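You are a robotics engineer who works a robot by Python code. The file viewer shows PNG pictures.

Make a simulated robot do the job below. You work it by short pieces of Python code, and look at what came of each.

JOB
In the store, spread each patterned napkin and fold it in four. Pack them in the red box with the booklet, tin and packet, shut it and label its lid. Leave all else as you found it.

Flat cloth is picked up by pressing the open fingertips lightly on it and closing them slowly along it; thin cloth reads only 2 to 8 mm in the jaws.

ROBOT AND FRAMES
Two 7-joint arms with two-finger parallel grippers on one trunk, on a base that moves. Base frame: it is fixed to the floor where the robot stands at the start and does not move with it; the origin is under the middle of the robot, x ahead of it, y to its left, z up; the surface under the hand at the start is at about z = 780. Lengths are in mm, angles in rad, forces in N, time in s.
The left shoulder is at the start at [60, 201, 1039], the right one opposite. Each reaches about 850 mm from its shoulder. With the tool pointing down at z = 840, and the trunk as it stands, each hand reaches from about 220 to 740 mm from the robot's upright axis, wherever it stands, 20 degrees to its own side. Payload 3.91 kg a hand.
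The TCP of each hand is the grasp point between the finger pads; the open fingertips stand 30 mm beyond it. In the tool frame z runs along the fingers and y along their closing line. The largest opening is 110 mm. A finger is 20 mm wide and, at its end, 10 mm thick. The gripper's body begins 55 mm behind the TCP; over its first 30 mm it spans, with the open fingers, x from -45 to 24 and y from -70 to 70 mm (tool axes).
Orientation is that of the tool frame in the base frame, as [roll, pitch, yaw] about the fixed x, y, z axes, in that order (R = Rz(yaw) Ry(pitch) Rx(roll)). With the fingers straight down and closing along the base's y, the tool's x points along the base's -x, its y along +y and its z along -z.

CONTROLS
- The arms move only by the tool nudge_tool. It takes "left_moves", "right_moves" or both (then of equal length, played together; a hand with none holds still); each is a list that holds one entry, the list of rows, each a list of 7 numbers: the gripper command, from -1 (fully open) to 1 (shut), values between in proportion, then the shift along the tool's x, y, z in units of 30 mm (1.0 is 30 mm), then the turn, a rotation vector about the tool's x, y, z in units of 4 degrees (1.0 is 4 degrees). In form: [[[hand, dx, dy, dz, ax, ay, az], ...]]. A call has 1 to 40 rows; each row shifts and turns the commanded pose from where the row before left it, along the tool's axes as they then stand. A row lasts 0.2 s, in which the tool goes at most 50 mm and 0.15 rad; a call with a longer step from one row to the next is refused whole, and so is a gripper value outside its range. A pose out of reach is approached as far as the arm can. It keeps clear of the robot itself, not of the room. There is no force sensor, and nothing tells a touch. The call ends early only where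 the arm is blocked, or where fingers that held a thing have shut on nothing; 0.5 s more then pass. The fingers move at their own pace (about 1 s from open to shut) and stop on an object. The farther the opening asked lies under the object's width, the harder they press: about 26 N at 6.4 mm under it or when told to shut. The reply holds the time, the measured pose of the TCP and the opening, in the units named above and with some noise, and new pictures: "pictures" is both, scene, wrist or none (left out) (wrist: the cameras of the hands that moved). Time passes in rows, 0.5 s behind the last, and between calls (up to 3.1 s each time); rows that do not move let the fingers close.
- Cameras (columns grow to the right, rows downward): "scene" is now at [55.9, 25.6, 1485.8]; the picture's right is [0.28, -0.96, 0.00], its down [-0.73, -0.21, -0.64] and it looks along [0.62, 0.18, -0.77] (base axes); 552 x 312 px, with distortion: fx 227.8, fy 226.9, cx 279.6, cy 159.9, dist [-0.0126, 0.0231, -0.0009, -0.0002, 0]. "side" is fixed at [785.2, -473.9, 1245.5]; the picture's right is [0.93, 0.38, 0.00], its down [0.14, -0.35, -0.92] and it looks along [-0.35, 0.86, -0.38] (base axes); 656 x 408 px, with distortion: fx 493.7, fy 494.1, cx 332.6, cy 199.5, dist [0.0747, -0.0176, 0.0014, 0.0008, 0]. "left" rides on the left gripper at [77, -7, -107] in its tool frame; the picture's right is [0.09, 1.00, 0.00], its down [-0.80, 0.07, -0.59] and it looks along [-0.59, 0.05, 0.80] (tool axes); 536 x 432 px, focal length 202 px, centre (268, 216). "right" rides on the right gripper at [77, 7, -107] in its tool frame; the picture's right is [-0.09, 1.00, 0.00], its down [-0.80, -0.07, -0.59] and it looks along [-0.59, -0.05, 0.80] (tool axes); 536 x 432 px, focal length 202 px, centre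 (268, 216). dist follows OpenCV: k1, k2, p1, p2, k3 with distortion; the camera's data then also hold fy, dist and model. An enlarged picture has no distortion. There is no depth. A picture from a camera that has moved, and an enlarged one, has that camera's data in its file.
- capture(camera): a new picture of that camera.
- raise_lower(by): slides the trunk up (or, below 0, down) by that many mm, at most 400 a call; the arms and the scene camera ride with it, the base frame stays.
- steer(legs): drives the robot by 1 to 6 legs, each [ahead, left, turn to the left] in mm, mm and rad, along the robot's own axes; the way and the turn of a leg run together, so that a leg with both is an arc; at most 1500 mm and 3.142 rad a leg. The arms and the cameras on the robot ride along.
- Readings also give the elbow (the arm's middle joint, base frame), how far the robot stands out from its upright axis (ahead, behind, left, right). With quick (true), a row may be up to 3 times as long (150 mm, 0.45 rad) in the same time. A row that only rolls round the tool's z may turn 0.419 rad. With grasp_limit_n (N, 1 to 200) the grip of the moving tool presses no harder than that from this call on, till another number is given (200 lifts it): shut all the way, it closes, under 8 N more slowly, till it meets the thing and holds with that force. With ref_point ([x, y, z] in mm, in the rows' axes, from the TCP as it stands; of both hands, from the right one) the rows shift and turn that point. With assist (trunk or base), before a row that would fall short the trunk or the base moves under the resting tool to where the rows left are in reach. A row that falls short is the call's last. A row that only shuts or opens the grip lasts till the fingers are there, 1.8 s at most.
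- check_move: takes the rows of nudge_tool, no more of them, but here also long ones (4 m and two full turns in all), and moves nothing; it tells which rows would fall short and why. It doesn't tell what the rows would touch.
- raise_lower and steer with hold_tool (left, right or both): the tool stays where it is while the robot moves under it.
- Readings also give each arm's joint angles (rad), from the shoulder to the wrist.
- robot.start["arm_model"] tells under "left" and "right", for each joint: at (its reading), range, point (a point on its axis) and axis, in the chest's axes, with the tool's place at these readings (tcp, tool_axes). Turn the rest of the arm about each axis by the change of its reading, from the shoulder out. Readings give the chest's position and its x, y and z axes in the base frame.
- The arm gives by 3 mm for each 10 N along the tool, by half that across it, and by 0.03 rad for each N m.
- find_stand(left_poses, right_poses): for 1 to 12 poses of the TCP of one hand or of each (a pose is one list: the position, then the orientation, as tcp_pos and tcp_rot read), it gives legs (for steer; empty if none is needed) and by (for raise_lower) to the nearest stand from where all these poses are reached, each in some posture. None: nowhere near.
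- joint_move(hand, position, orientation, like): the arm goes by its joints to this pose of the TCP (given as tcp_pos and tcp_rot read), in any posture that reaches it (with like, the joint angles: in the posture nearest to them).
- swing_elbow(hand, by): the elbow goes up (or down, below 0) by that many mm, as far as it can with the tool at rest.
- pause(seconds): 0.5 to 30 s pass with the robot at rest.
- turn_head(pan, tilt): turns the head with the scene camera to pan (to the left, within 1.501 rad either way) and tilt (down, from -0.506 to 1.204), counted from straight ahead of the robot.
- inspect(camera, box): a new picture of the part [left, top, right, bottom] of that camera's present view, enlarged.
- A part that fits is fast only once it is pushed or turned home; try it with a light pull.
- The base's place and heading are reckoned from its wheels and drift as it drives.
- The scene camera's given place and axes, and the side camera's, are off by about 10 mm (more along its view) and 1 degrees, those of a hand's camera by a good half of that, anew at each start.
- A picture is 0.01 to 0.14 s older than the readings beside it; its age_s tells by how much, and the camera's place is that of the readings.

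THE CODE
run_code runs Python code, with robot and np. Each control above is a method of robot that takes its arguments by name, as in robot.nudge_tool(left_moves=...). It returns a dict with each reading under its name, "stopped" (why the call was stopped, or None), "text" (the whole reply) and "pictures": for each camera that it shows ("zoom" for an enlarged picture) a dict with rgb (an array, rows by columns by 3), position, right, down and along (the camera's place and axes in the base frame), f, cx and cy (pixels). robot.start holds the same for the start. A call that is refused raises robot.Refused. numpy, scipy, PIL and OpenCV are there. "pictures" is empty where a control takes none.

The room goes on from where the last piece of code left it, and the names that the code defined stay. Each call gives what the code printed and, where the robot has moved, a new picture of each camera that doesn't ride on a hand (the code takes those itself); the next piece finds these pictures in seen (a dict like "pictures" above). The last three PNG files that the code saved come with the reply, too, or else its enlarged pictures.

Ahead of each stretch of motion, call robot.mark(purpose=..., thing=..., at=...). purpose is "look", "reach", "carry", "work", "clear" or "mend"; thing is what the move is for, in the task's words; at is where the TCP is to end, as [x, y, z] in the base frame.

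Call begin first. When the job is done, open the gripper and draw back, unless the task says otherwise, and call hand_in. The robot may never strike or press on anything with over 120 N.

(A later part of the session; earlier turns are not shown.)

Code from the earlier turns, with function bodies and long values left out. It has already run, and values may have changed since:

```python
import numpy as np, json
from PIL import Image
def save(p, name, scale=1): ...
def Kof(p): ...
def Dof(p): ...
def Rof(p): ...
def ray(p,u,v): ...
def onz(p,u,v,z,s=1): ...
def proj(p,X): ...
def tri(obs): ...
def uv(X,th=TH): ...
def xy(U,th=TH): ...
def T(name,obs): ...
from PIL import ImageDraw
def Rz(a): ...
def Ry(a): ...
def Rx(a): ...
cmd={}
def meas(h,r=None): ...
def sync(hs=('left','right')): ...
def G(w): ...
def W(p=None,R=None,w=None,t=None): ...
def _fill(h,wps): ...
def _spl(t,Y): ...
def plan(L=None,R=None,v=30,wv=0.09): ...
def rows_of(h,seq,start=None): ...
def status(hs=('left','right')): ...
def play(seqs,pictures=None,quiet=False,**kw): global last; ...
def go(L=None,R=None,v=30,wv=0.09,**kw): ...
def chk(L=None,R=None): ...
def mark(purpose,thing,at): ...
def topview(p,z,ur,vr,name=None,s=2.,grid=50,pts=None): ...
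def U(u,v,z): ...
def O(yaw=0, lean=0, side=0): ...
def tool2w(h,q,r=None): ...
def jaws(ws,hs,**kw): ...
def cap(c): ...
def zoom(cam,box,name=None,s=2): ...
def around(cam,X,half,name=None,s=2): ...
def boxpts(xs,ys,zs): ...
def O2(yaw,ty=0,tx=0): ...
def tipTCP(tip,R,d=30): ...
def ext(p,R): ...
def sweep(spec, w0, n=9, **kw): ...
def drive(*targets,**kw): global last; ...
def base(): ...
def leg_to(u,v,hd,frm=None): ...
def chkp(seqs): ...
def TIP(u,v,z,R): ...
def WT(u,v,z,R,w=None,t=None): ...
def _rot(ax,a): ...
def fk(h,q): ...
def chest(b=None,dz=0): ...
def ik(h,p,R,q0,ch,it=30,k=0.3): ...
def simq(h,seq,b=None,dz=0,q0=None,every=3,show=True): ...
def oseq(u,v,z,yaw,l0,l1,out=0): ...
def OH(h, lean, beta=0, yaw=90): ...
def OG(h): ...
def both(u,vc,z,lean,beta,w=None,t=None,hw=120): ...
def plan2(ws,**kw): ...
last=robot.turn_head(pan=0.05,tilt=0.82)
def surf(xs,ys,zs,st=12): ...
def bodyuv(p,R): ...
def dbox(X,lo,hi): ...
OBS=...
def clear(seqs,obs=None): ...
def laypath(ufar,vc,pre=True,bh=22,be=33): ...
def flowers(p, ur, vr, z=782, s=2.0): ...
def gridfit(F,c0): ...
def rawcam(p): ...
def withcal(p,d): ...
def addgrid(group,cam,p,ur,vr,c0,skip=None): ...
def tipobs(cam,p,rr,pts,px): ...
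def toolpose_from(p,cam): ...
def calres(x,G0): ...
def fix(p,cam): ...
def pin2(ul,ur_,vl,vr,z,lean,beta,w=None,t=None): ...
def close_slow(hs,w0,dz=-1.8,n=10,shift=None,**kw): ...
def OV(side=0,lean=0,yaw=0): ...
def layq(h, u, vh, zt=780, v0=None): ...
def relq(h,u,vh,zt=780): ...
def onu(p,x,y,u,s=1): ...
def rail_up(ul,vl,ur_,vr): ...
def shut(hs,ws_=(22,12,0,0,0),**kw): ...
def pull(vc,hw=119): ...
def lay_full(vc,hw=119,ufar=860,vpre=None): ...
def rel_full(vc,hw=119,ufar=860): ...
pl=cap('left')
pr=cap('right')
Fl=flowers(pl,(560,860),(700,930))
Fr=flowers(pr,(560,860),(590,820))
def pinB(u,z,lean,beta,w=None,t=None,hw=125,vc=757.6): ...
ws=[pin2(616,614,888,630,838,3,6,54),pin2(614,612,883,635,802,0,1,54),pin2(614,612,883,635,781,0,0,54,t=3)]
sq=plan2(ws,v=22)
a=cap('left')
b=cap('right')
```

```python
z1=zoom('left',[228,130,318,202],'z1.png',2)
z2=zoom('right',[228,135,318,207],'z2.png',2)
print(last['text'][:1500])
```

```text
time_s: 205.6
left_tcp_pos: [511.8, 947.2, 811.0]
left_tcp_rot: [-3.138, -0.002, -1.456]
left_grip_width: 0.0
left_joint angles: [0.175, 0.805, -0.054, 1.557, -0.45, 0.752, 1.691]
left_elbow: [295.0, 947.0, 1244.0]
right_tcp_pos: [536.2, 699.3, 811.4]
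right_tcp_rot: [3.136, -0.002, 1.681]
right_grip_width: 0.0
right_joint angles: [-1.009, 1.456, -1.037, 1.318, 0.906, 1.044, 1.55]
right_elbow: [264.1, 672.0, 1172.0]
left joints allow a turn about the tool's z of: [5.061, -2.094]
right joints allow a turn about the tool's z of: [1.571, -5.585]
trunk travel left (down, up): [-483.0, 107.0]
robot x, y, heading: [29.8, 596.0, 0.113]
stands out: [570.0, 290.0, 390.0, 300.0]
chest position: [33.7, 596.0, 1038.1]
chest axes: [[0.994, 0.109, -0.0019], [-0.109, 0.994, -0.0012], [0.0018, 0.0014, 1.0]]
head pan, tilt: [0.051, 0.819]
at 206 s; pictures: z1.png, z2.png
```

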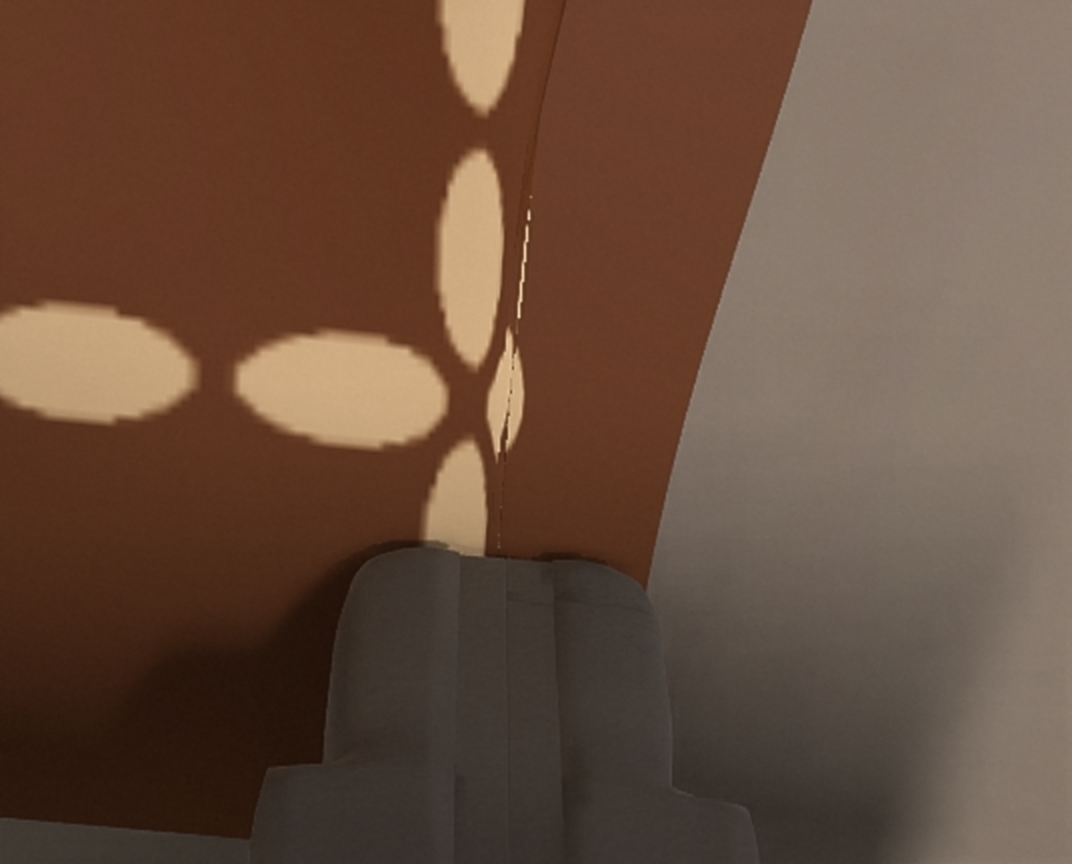

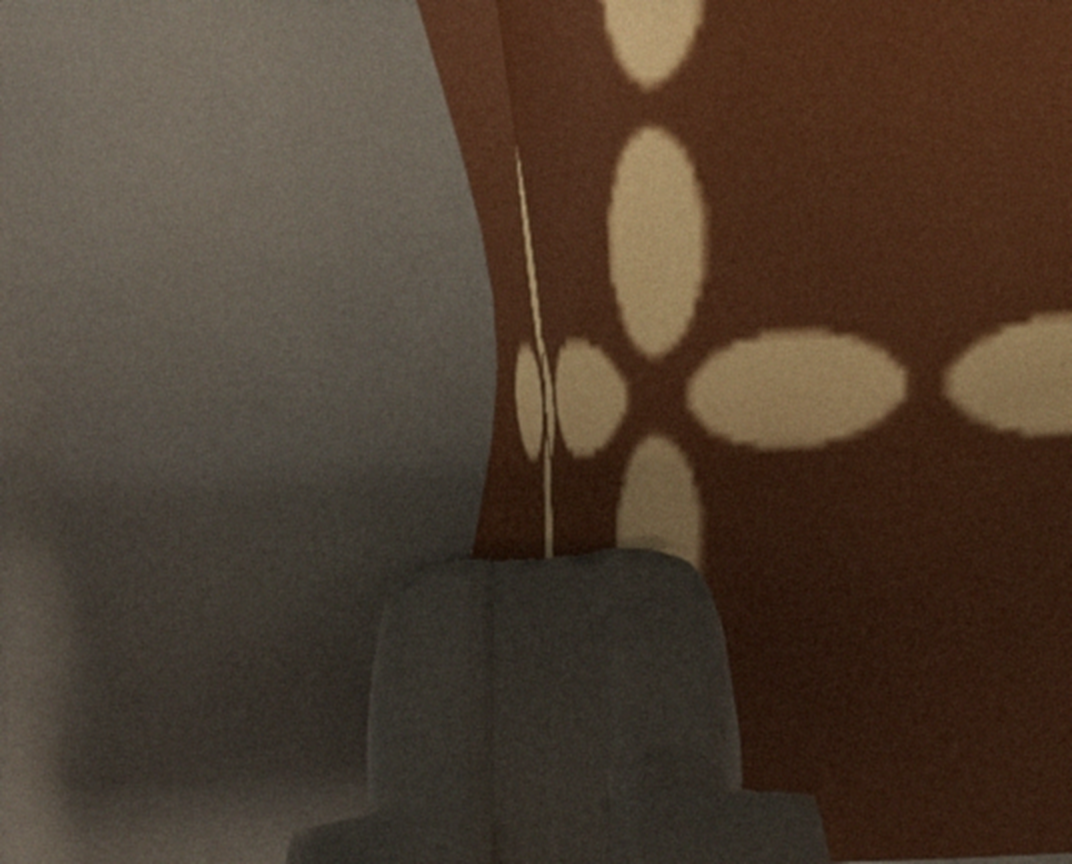

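```python
def pb(u,z,lean,beta,w=None,t=None,hw=124,vc=759): return both(u,vc,z,lean,beta,w,t,hw)
mark('mend','brown patterned napkin',TIP(870,883,1025,OH('left',44,10)))
sq=plan2([pb(622,815,3,1,0),pb(690,895,17,4),pb(790,980,33,8),pb(870,1025,44,10)],v=24)
clear(sq)
if 'every row' in chkp(sq): play(sq)
a=cap('left'); b=cap('right'); save(a,'l.png',2); save(b,'r.png',2)
z3=around('scene',U(850,759,900),70,'z3.png',2)
```

```text
left clearance {}
  right clearance {}
15 rows: every row is in reach
rows 15 t 209.1
left uvz [ 851.2  888.2 1046.1] err [ 1.7  0.  -0.2] rot err 0.2 w 0.0 elbow [ 399.  924. 1236.] q [0.248, 0.815, 0.253, 0.901, -0.26, 0.686, 1.353]
right uvz [ 848.5  628.6 1045.3] err [-1.  -1.2 -1. ] rot err 0.1 w 0.0 elbow [ 394.  567. 1199.] q [-0.768, 1.309, -1.206, 0.756, 0.948, 0.778, 1.506]
at 209 s; pictures: scene, side, l.png, r.png, z3.png
```

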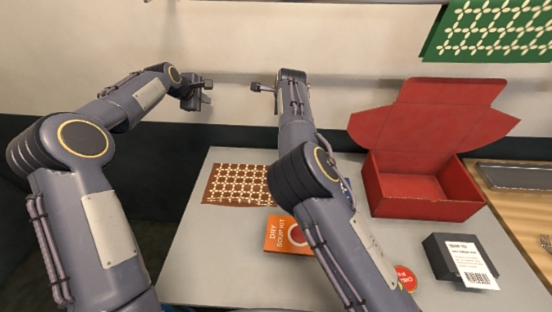

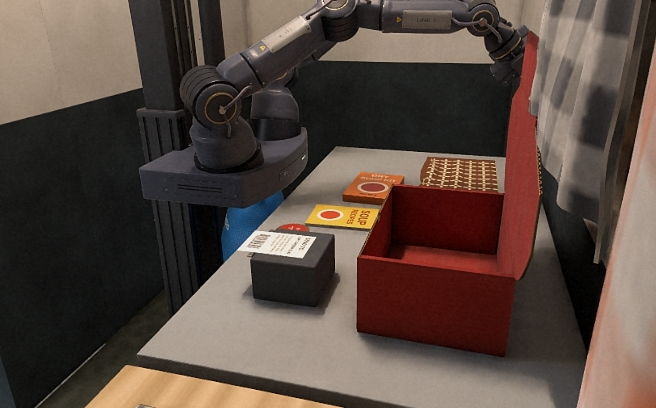

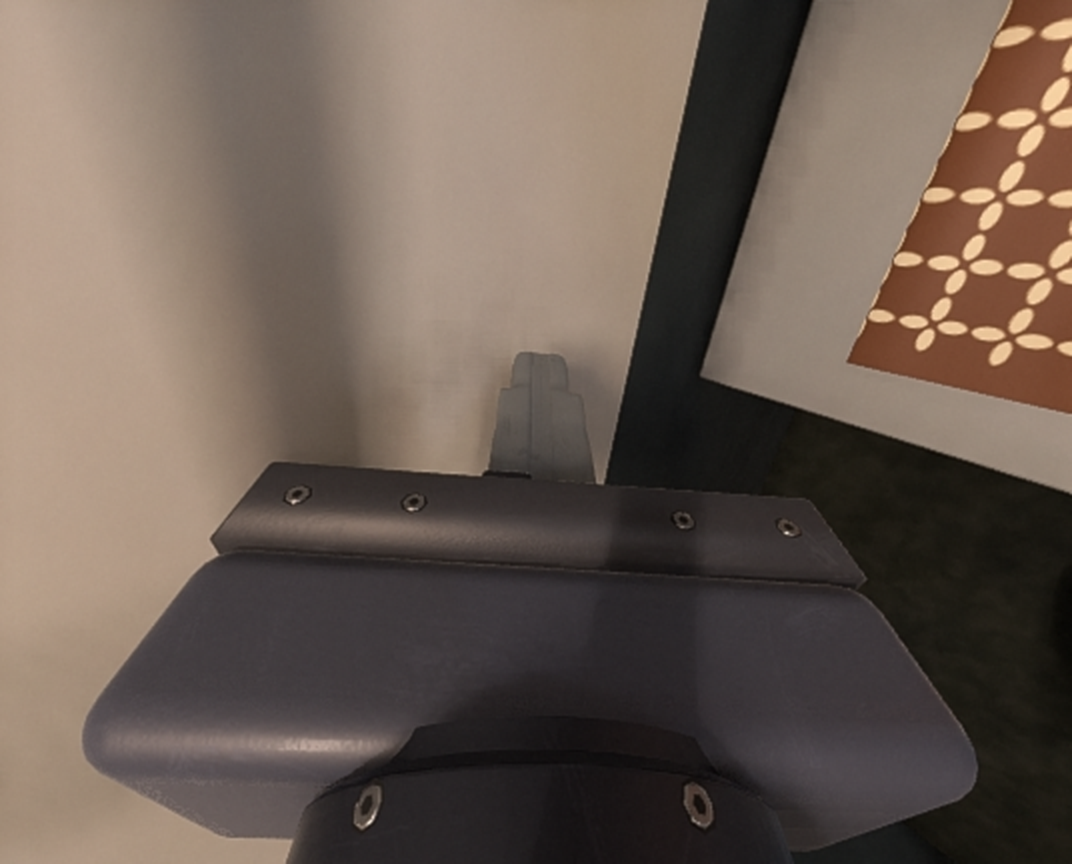

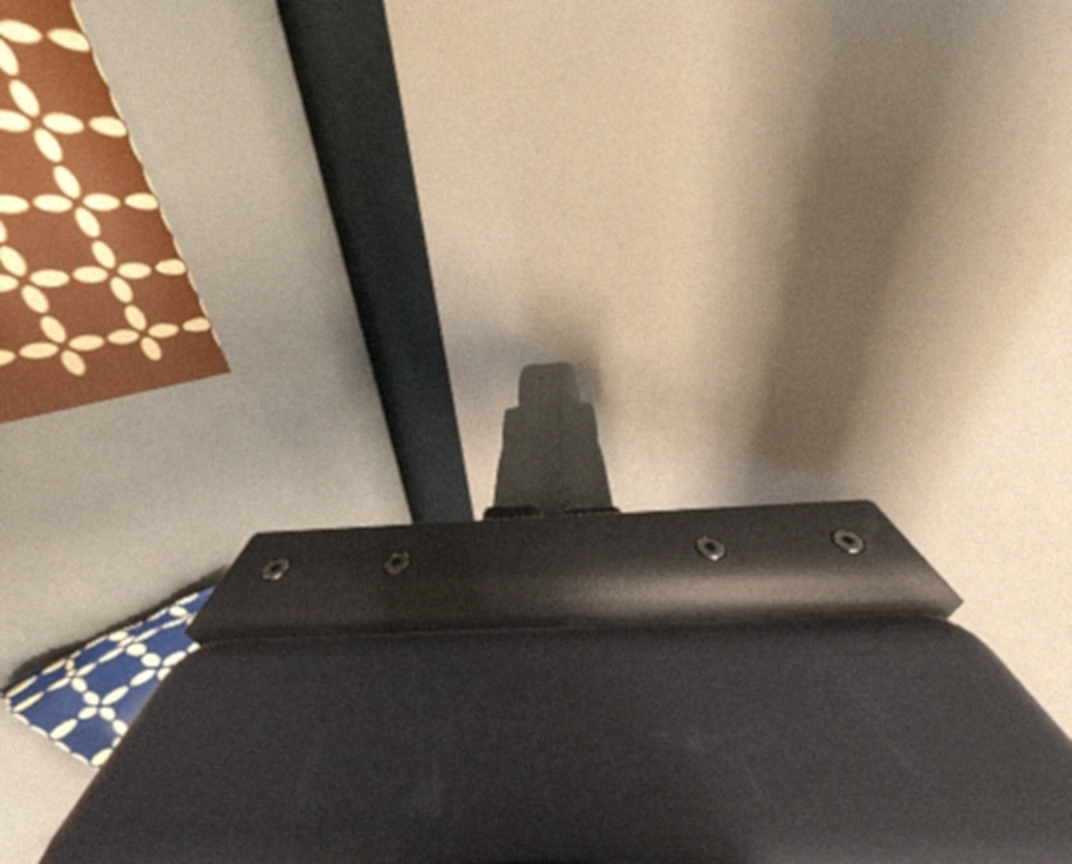

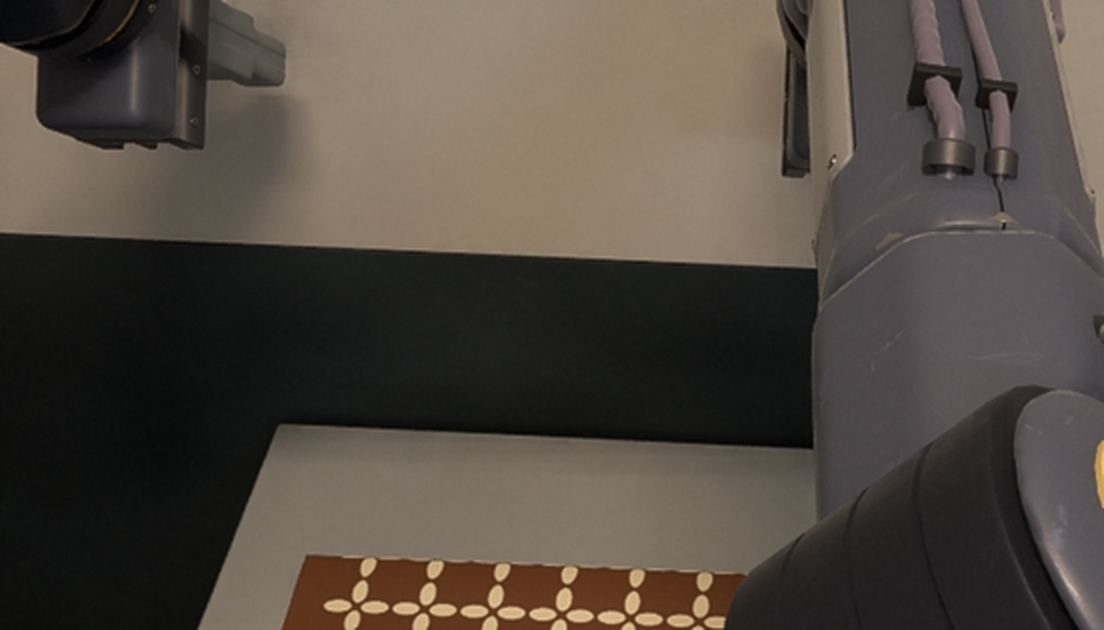

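```python
zs=around('scene',U(680,759,785),60,'z1.png',2)
z3=around('side',U(660,720,790),70,'z3.png',2)
topview(zs,782,(540,860),(590,930),'t1.png',3,20)
```

```text
at 209 s; pictures: z1.png, z3.png, t1.png
```

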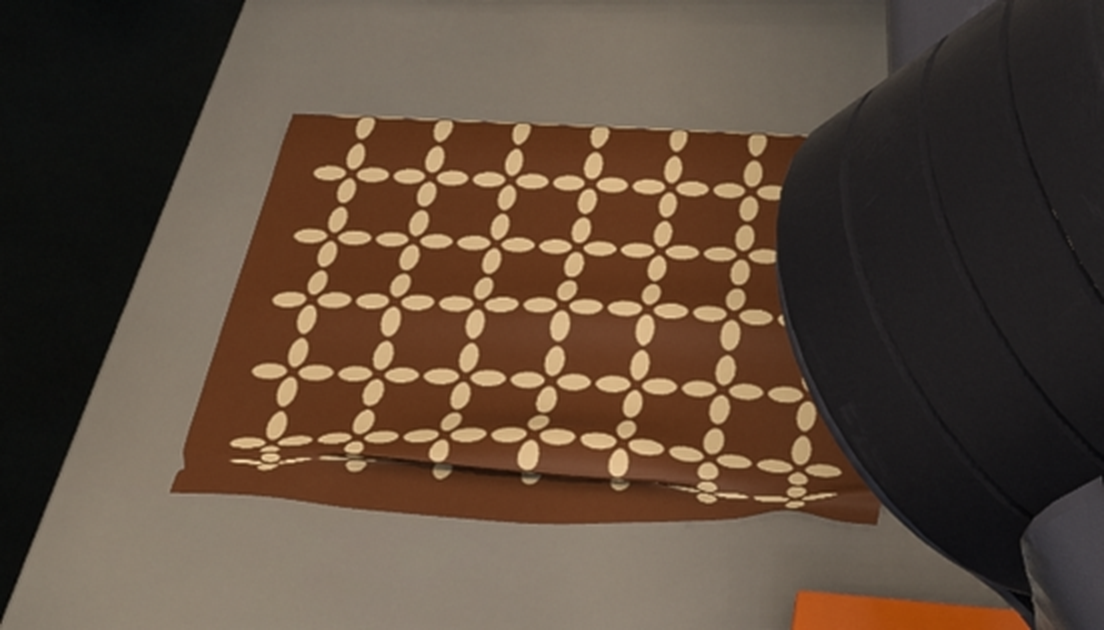

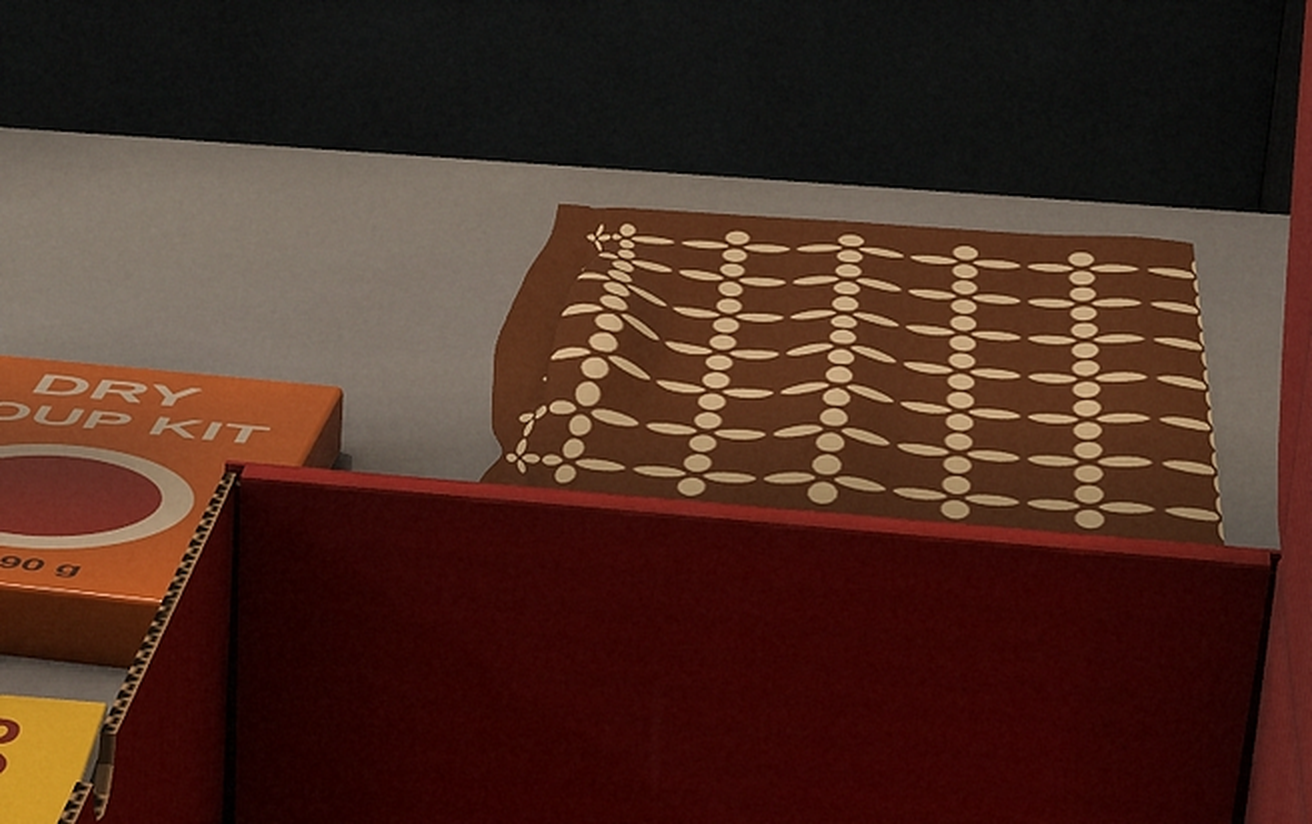

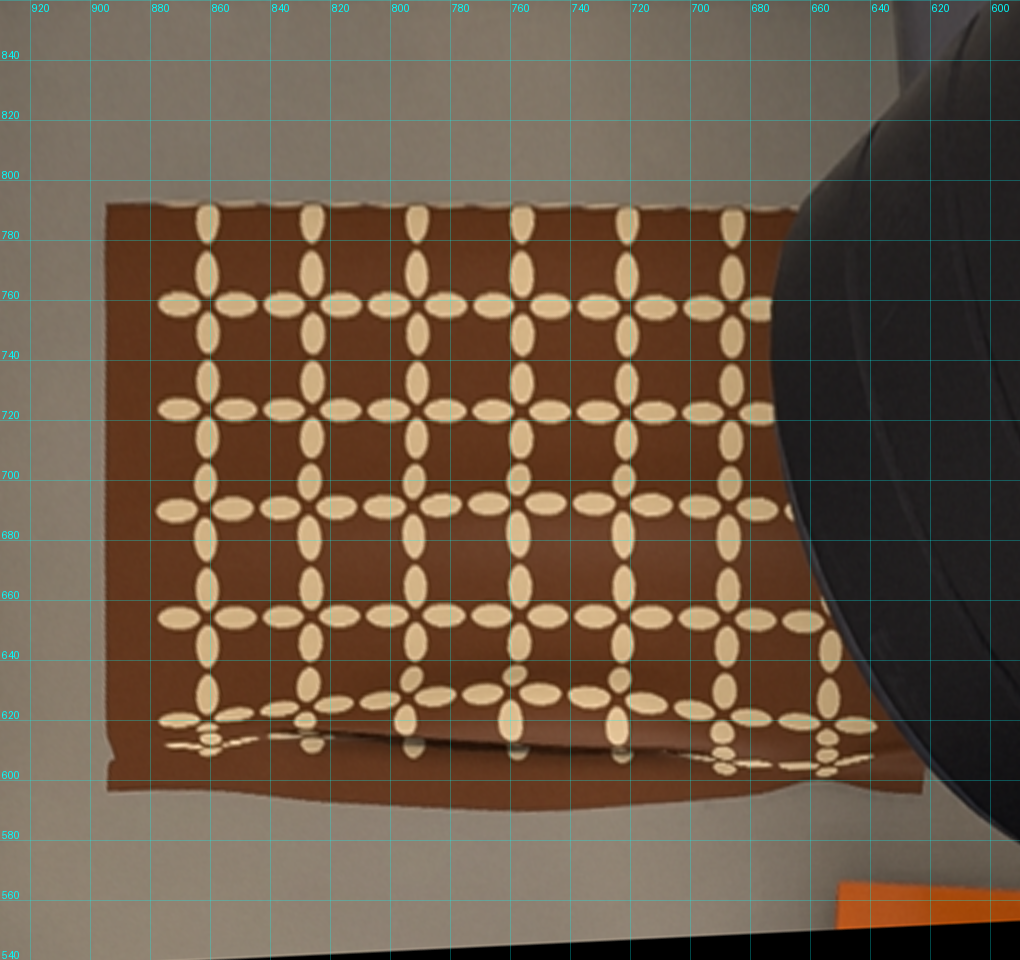

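```python
za=around('scene',U(612,860,783),22,'z1.png',2)
zb=around('side',U(600,800,790),30,'z3.png',1.5)
zc=around('scene',U(690,420,790),40,'z2.png',2)
import os,glob
print(sorted(glob.glob('*.png'),key=os.path.getmtime))
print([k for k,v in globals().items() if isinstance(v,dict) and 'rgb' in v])
```

```text
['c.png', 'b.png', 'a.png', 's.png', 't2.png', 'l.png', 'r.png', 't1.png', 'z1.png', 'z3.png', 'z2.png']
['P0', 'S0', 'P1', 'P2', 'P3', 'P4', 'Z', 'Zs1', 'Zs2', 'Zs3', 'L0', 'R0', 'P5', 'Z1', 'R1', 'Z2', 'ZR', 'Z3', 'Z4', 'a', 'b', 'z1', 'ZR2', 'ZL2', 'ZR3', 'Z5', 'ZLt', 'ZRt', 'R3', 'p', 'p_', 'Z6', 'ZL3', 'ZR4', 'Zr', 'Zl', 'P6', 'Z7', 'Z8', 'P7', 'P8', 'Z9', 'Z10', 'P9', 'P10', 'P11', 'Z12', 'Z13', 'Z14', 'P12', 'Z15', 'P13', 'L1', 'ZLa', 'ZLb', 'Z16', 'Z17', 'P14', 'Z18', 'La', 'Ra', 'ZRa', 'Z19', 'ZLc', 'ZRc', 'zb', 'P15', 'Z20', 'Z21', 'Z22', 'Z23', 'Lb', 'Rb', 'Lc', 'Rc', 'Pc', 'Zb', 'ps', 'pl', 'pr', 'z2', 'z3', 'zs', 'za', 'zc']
at 209 s; pictures: z1.png, z3.png, z2.png
```

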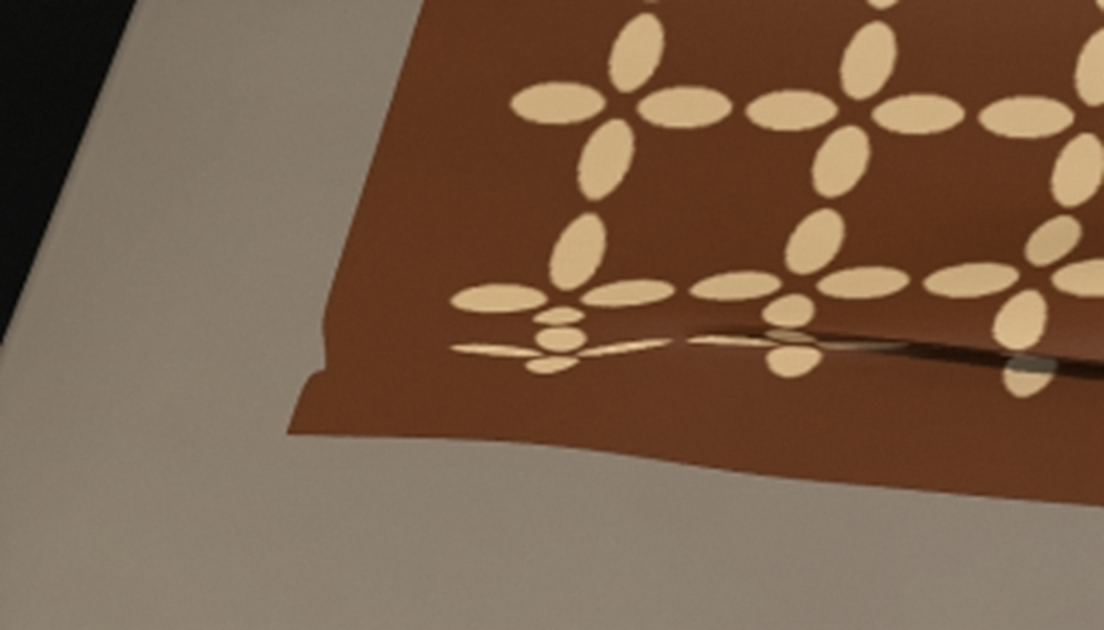

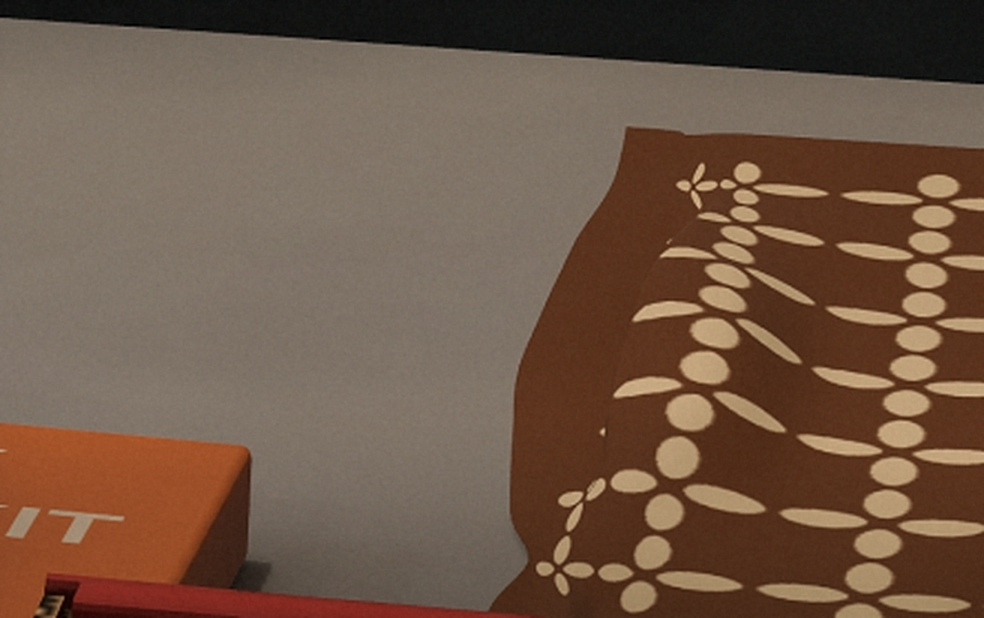

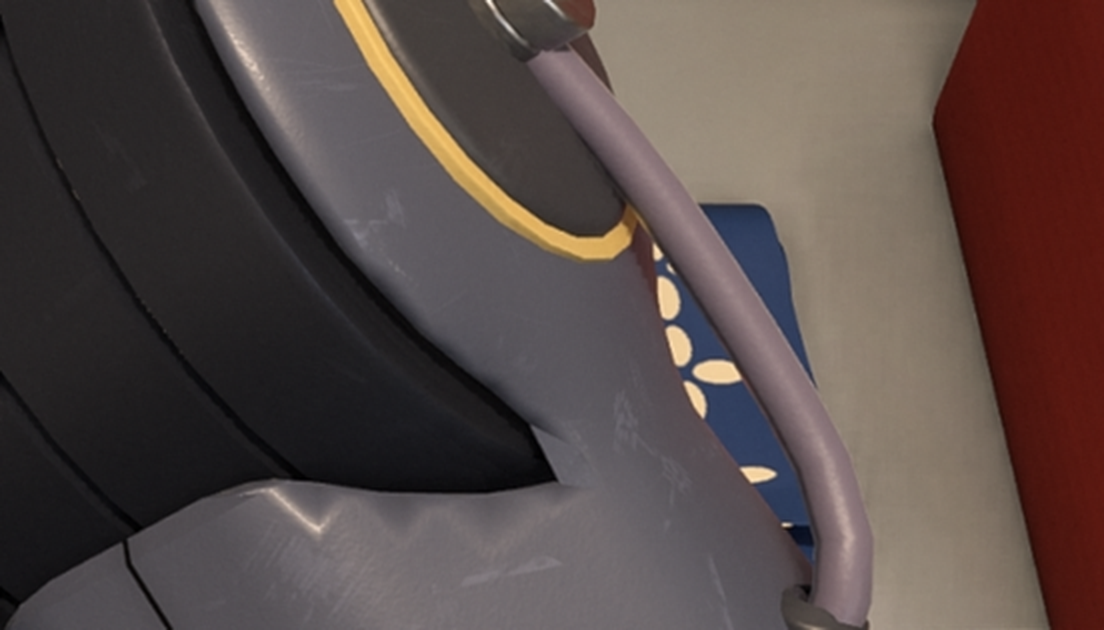

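```python
mark('mend','brown patterned napkin',TIP(609,887,805,OH('left',0,0)))
sq=plan2([pb(770,955,28,7,8,hw=126),pb(650,865,8,2,18,hw=128),pb(610,805,0,0,21,hw=128)],v=34)
clear(sq)
if 'every row' in chkp(sq): play(sq)
a=zoom('left',[208,100,328,197],'l.png',2); b=zoom('right',[208,100,328,197],'r.png',2)
ta=topview(a,781.5,(570,680),(800,920),'t1.png',6,10); tb=topview(b,781.5,(570,680),(600,720),'t2.png',6,10)
Image.fromarray(np.hstack([np.array(Image.open('t1.png')),np.array(Image.open('t2.png'))])).save('t1.png')
os.remove('t2.png')
```

```text
left clearance {}
  right clearance {}
10 rows: every row is in reach
rows 10 t 211.9
left uvz [611.3 887.2 834.4] err [ 1.3  0.2 -0.6] rot err 0.3 w 21.0 elbow [ 385.  913. 1257.] q [0.192, 0.744, -0.017, 1.574, -0.468, 0.801, 1.689]
right uvz [609.5 629.6 833.6] err [-0.5 -1.4 -1.4] rot err 0.3 w 21.0 elbow [ 333.  633. 1187.] q [-1.023, 1.41, -1.051, 1.332, 0.874, 1.082, 1.55]
at 212 s; pictures: scene, side, l.png, r.png, t1.png
```

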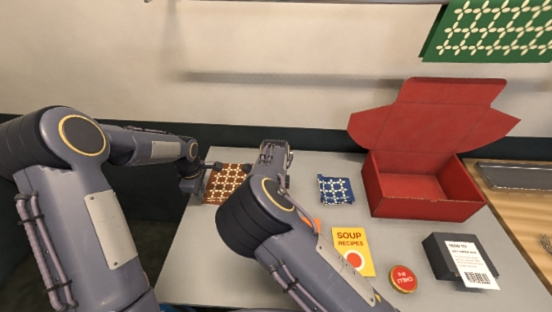

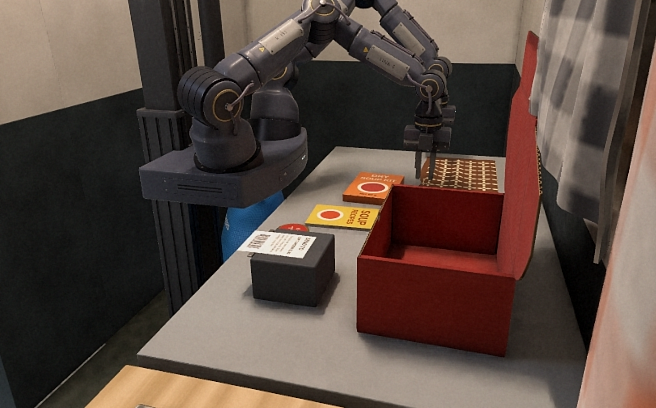

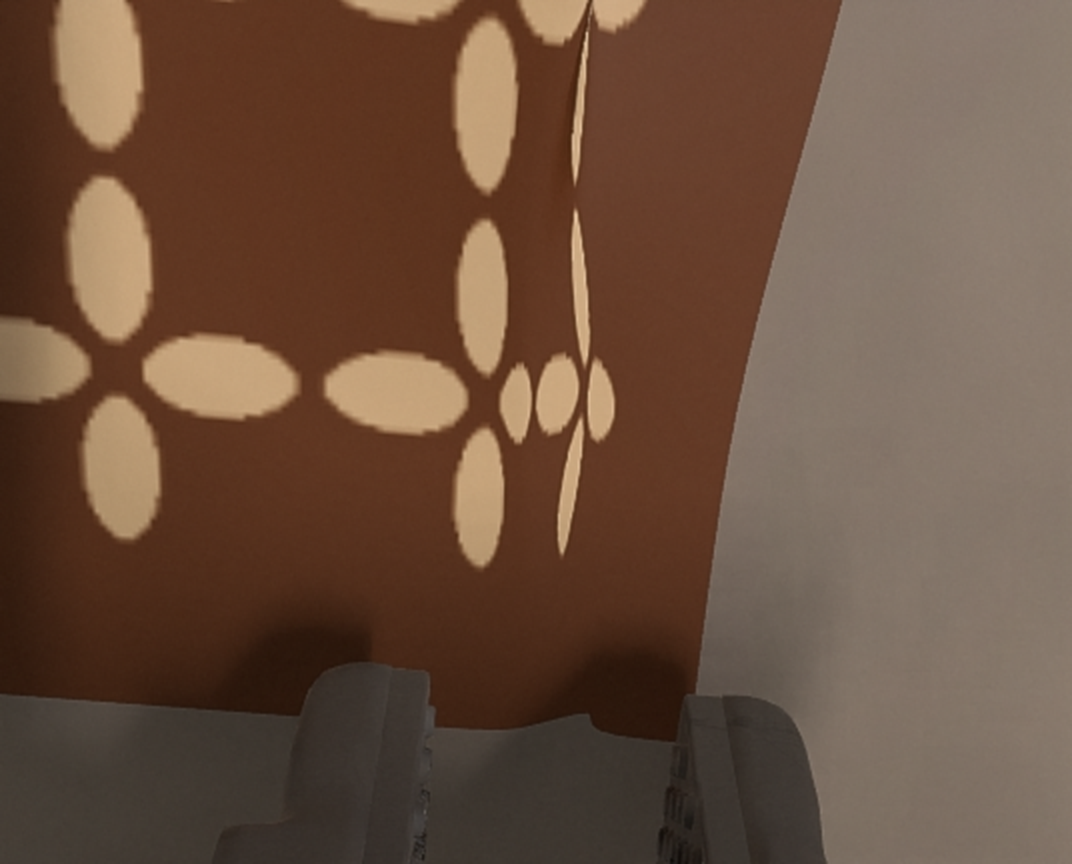

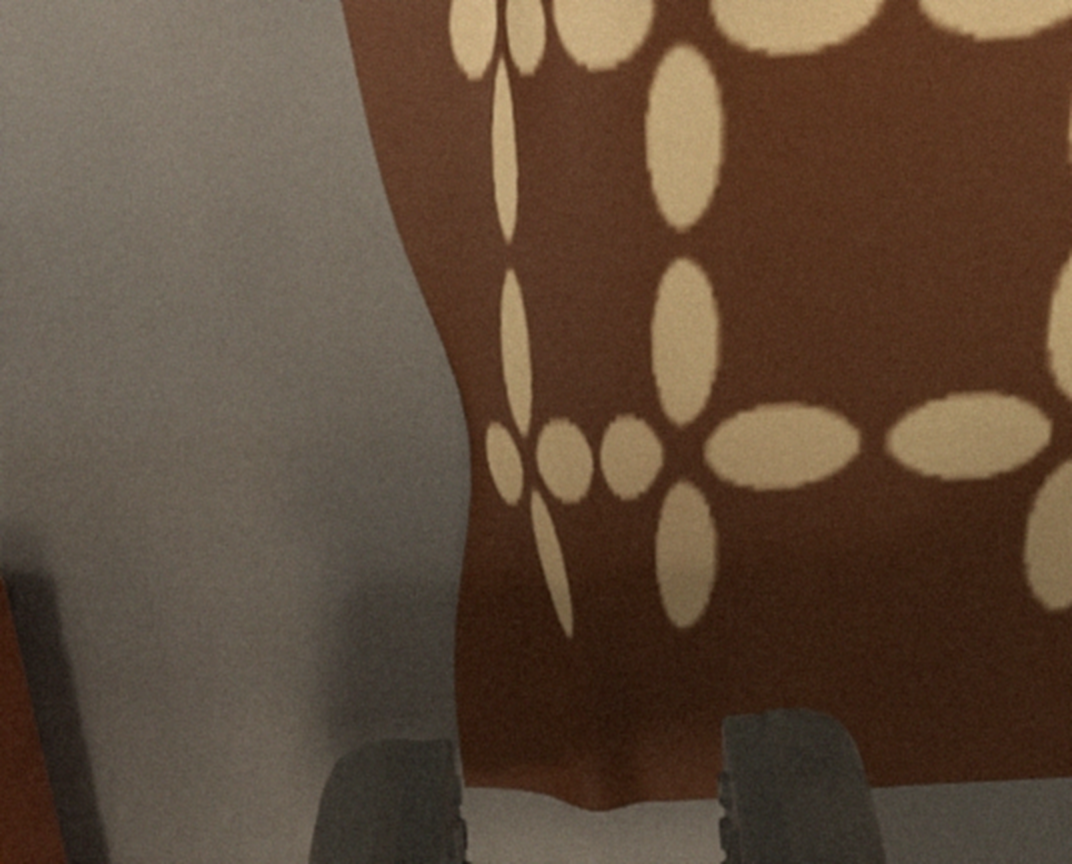

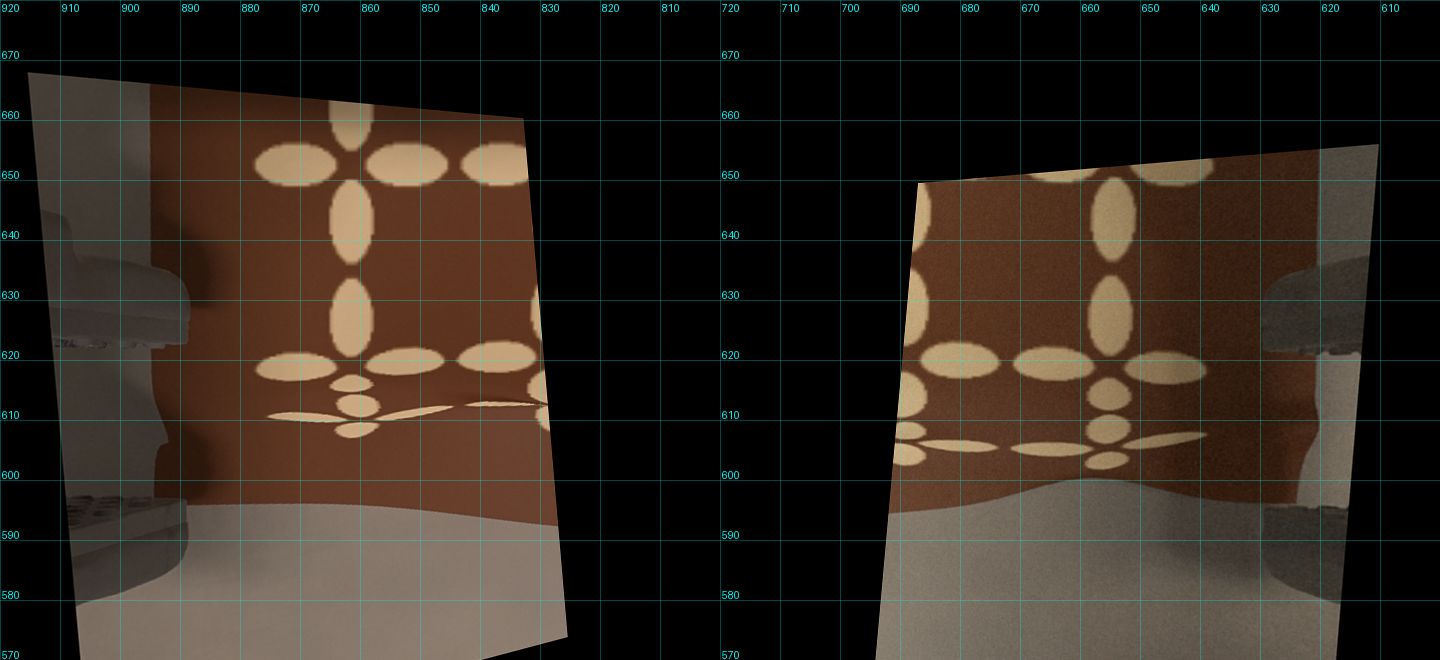

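```python
names=['La','Ra','ZRa','Z19','ZLc','ZRc','P15','Z20','Z21','Z22','Z23','Lb','Rb','Lc','Rc','Pc','Zb','Z16','Z17','Z18']
ims=[]
for n in names:
    im=Image.fromarray(np.array(globals()[n]['rgb']).astype(np.uint8)).resize((400,300)); ImageDraw.Draw(im).text((5,5),n,fill=(0,255,0)); ims.append(np.array(im))
Image.fromarray(np.vstack([np.hstack(ims[i:i+4]) for i in range(0,20,4)])).save('m.png')
```

```text
at 212 s; pictures: m.png
```

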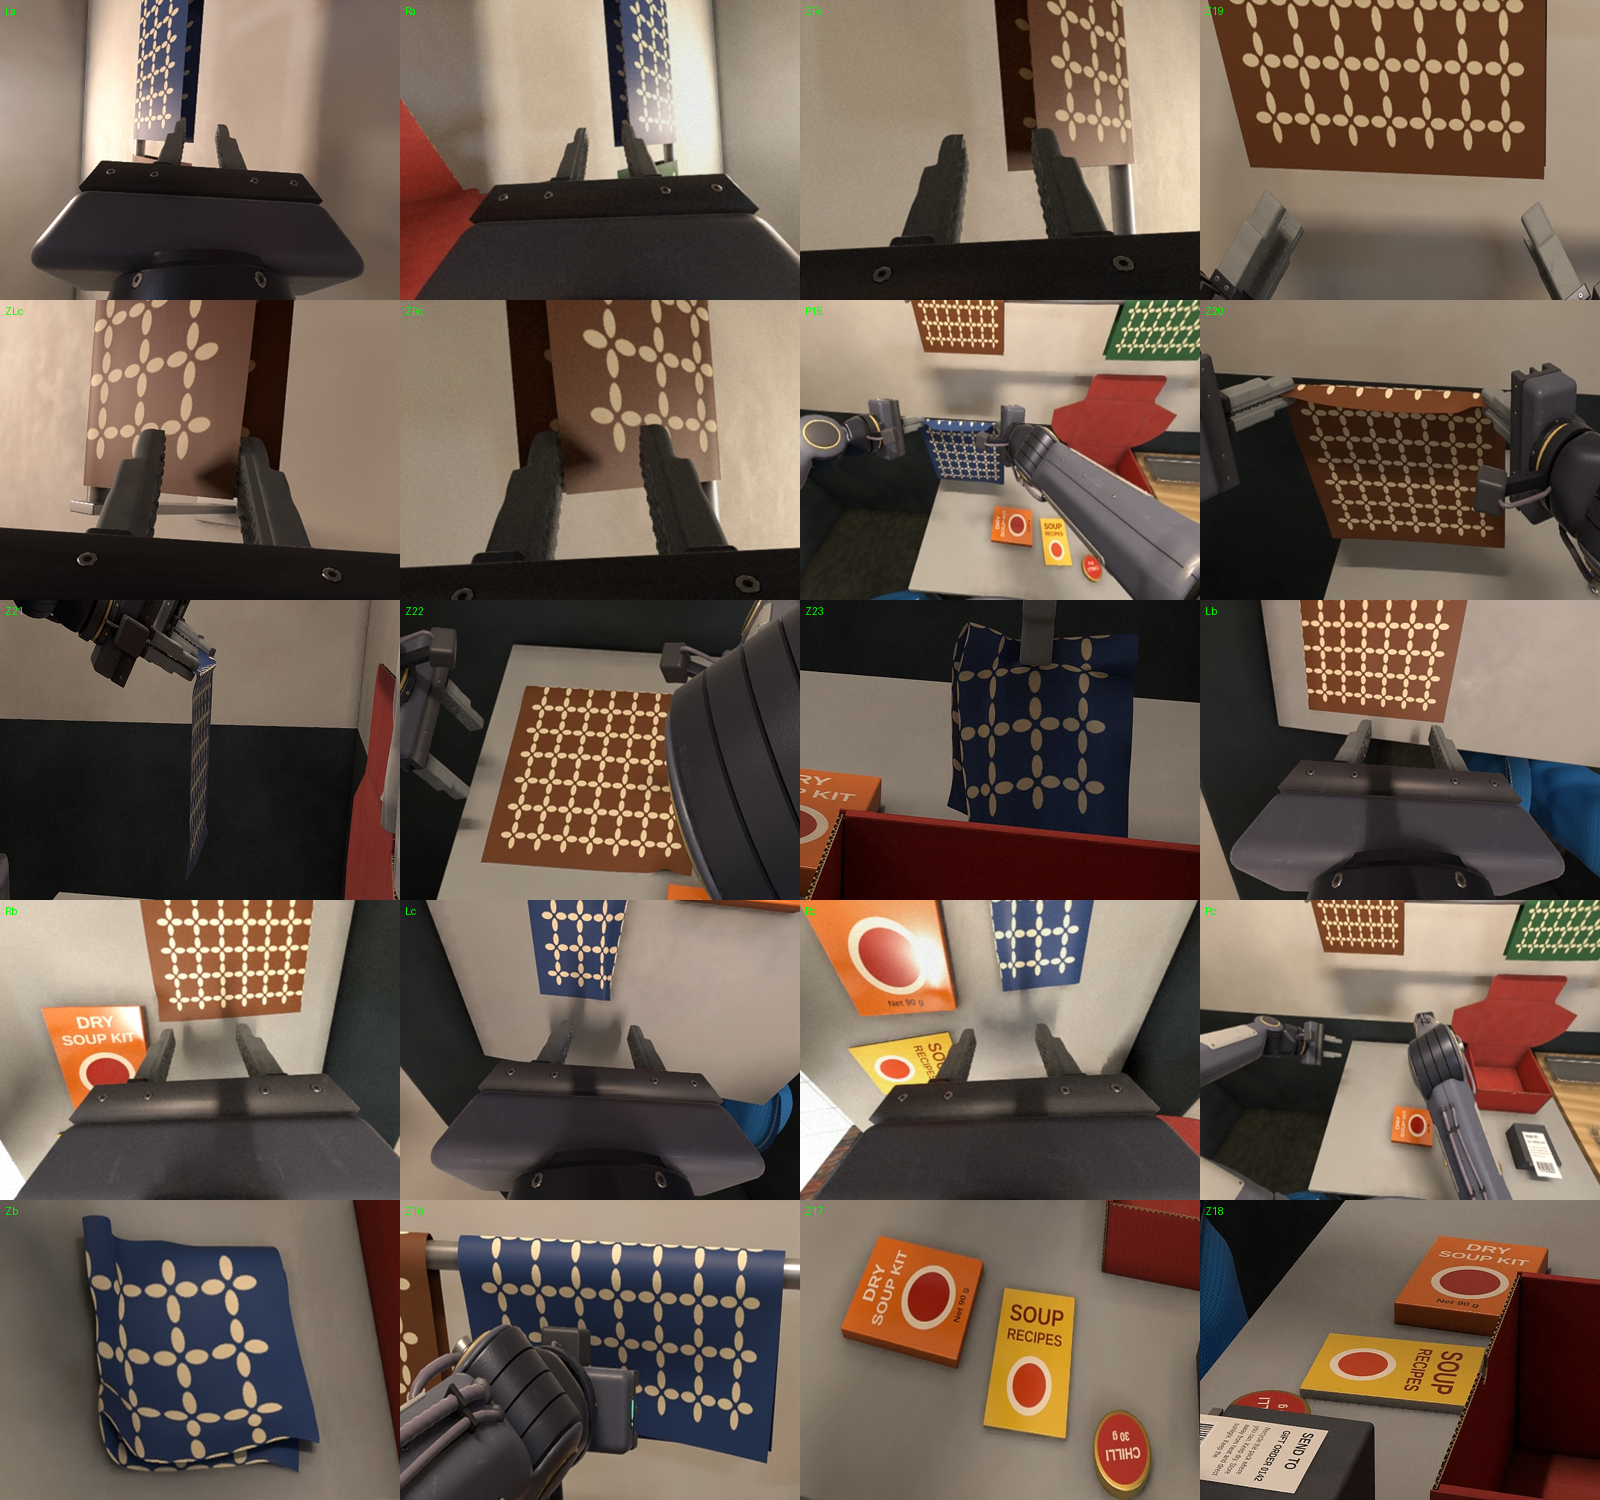

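```python
mark('mend','brown patterned napkin',TIP(607.2,889,780,OH('left',0,0)))
sq=plan2([pin2(607.2,609,889,630,786,0,0,18),pin2(607.2,609,889,630,779.5,0,0,18,t=2)],v=10)
play(sq)
seqs={h:[(cmd[h][0]+[0,0,0.03*(i%2)],cmd[h][1],G(w)) for i,w in enumerate([25,33,42,51,60,67])] for h in ('left','right')}
play(seqs)
def pair(ur,vl,vr,z=781.5,box=(168,70,368,231)):
    global a,b
    a=zoom('left',box,'l.png',2); b=zoom('right',box,'r.png',2)
    topview(a,z,ur,vl,'t1.png',5,10); topview(b,z,ur,vr,'t2.png',5,10)
    Image.fromarray(np.hstack([np.array(Image.open('t1.png')),np.array(Image.open('t2.png'))])).save('t1.png'); os.remove('t2.png')
pair((550,690),(800,920),(600,720))
```

```text
rows 4 t 213.0
left uvz [608.5 889.1 810.8] err [1.3 0.1 1.3] rot err 0.3 w 17.9 elbow [ 395.  915. 1246.] q [0.204, 0.791, -0.033, 1.58, -0.475, 0.744, 1.691]
right uvz [609.2 629.1 811.4] err [ 0.2 -0.9  1.9] rot err 0.2 w 17.9 elbow [ 339.  636. 1177.] q [-1.005, 1.442, -1.023, 1.337, 0.894, 1.03, 1.539]
rows 6 t 214.8
left uvz [609.2 888.4 810.8] err [ 2.  -0.6  1.3] rot err 0.3 w 66.4 elbow [ 396.  914. 1245.] q [0.202, 0.792, -0.033, 1.576, -0.473, 0.749, 1.689]
right uvz [609.7 629.3 811.3] err [ 0.7 -0.7  1.8] rot err 0.3 w 66.4 elbow [ 337.  638. 1174.] q [-1.011, 1.45, -1.038, 1.335, 0.911, 1.038, 1.529]
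at 215 s; pictures: scene, side, l.png, r.png, t1.png
```

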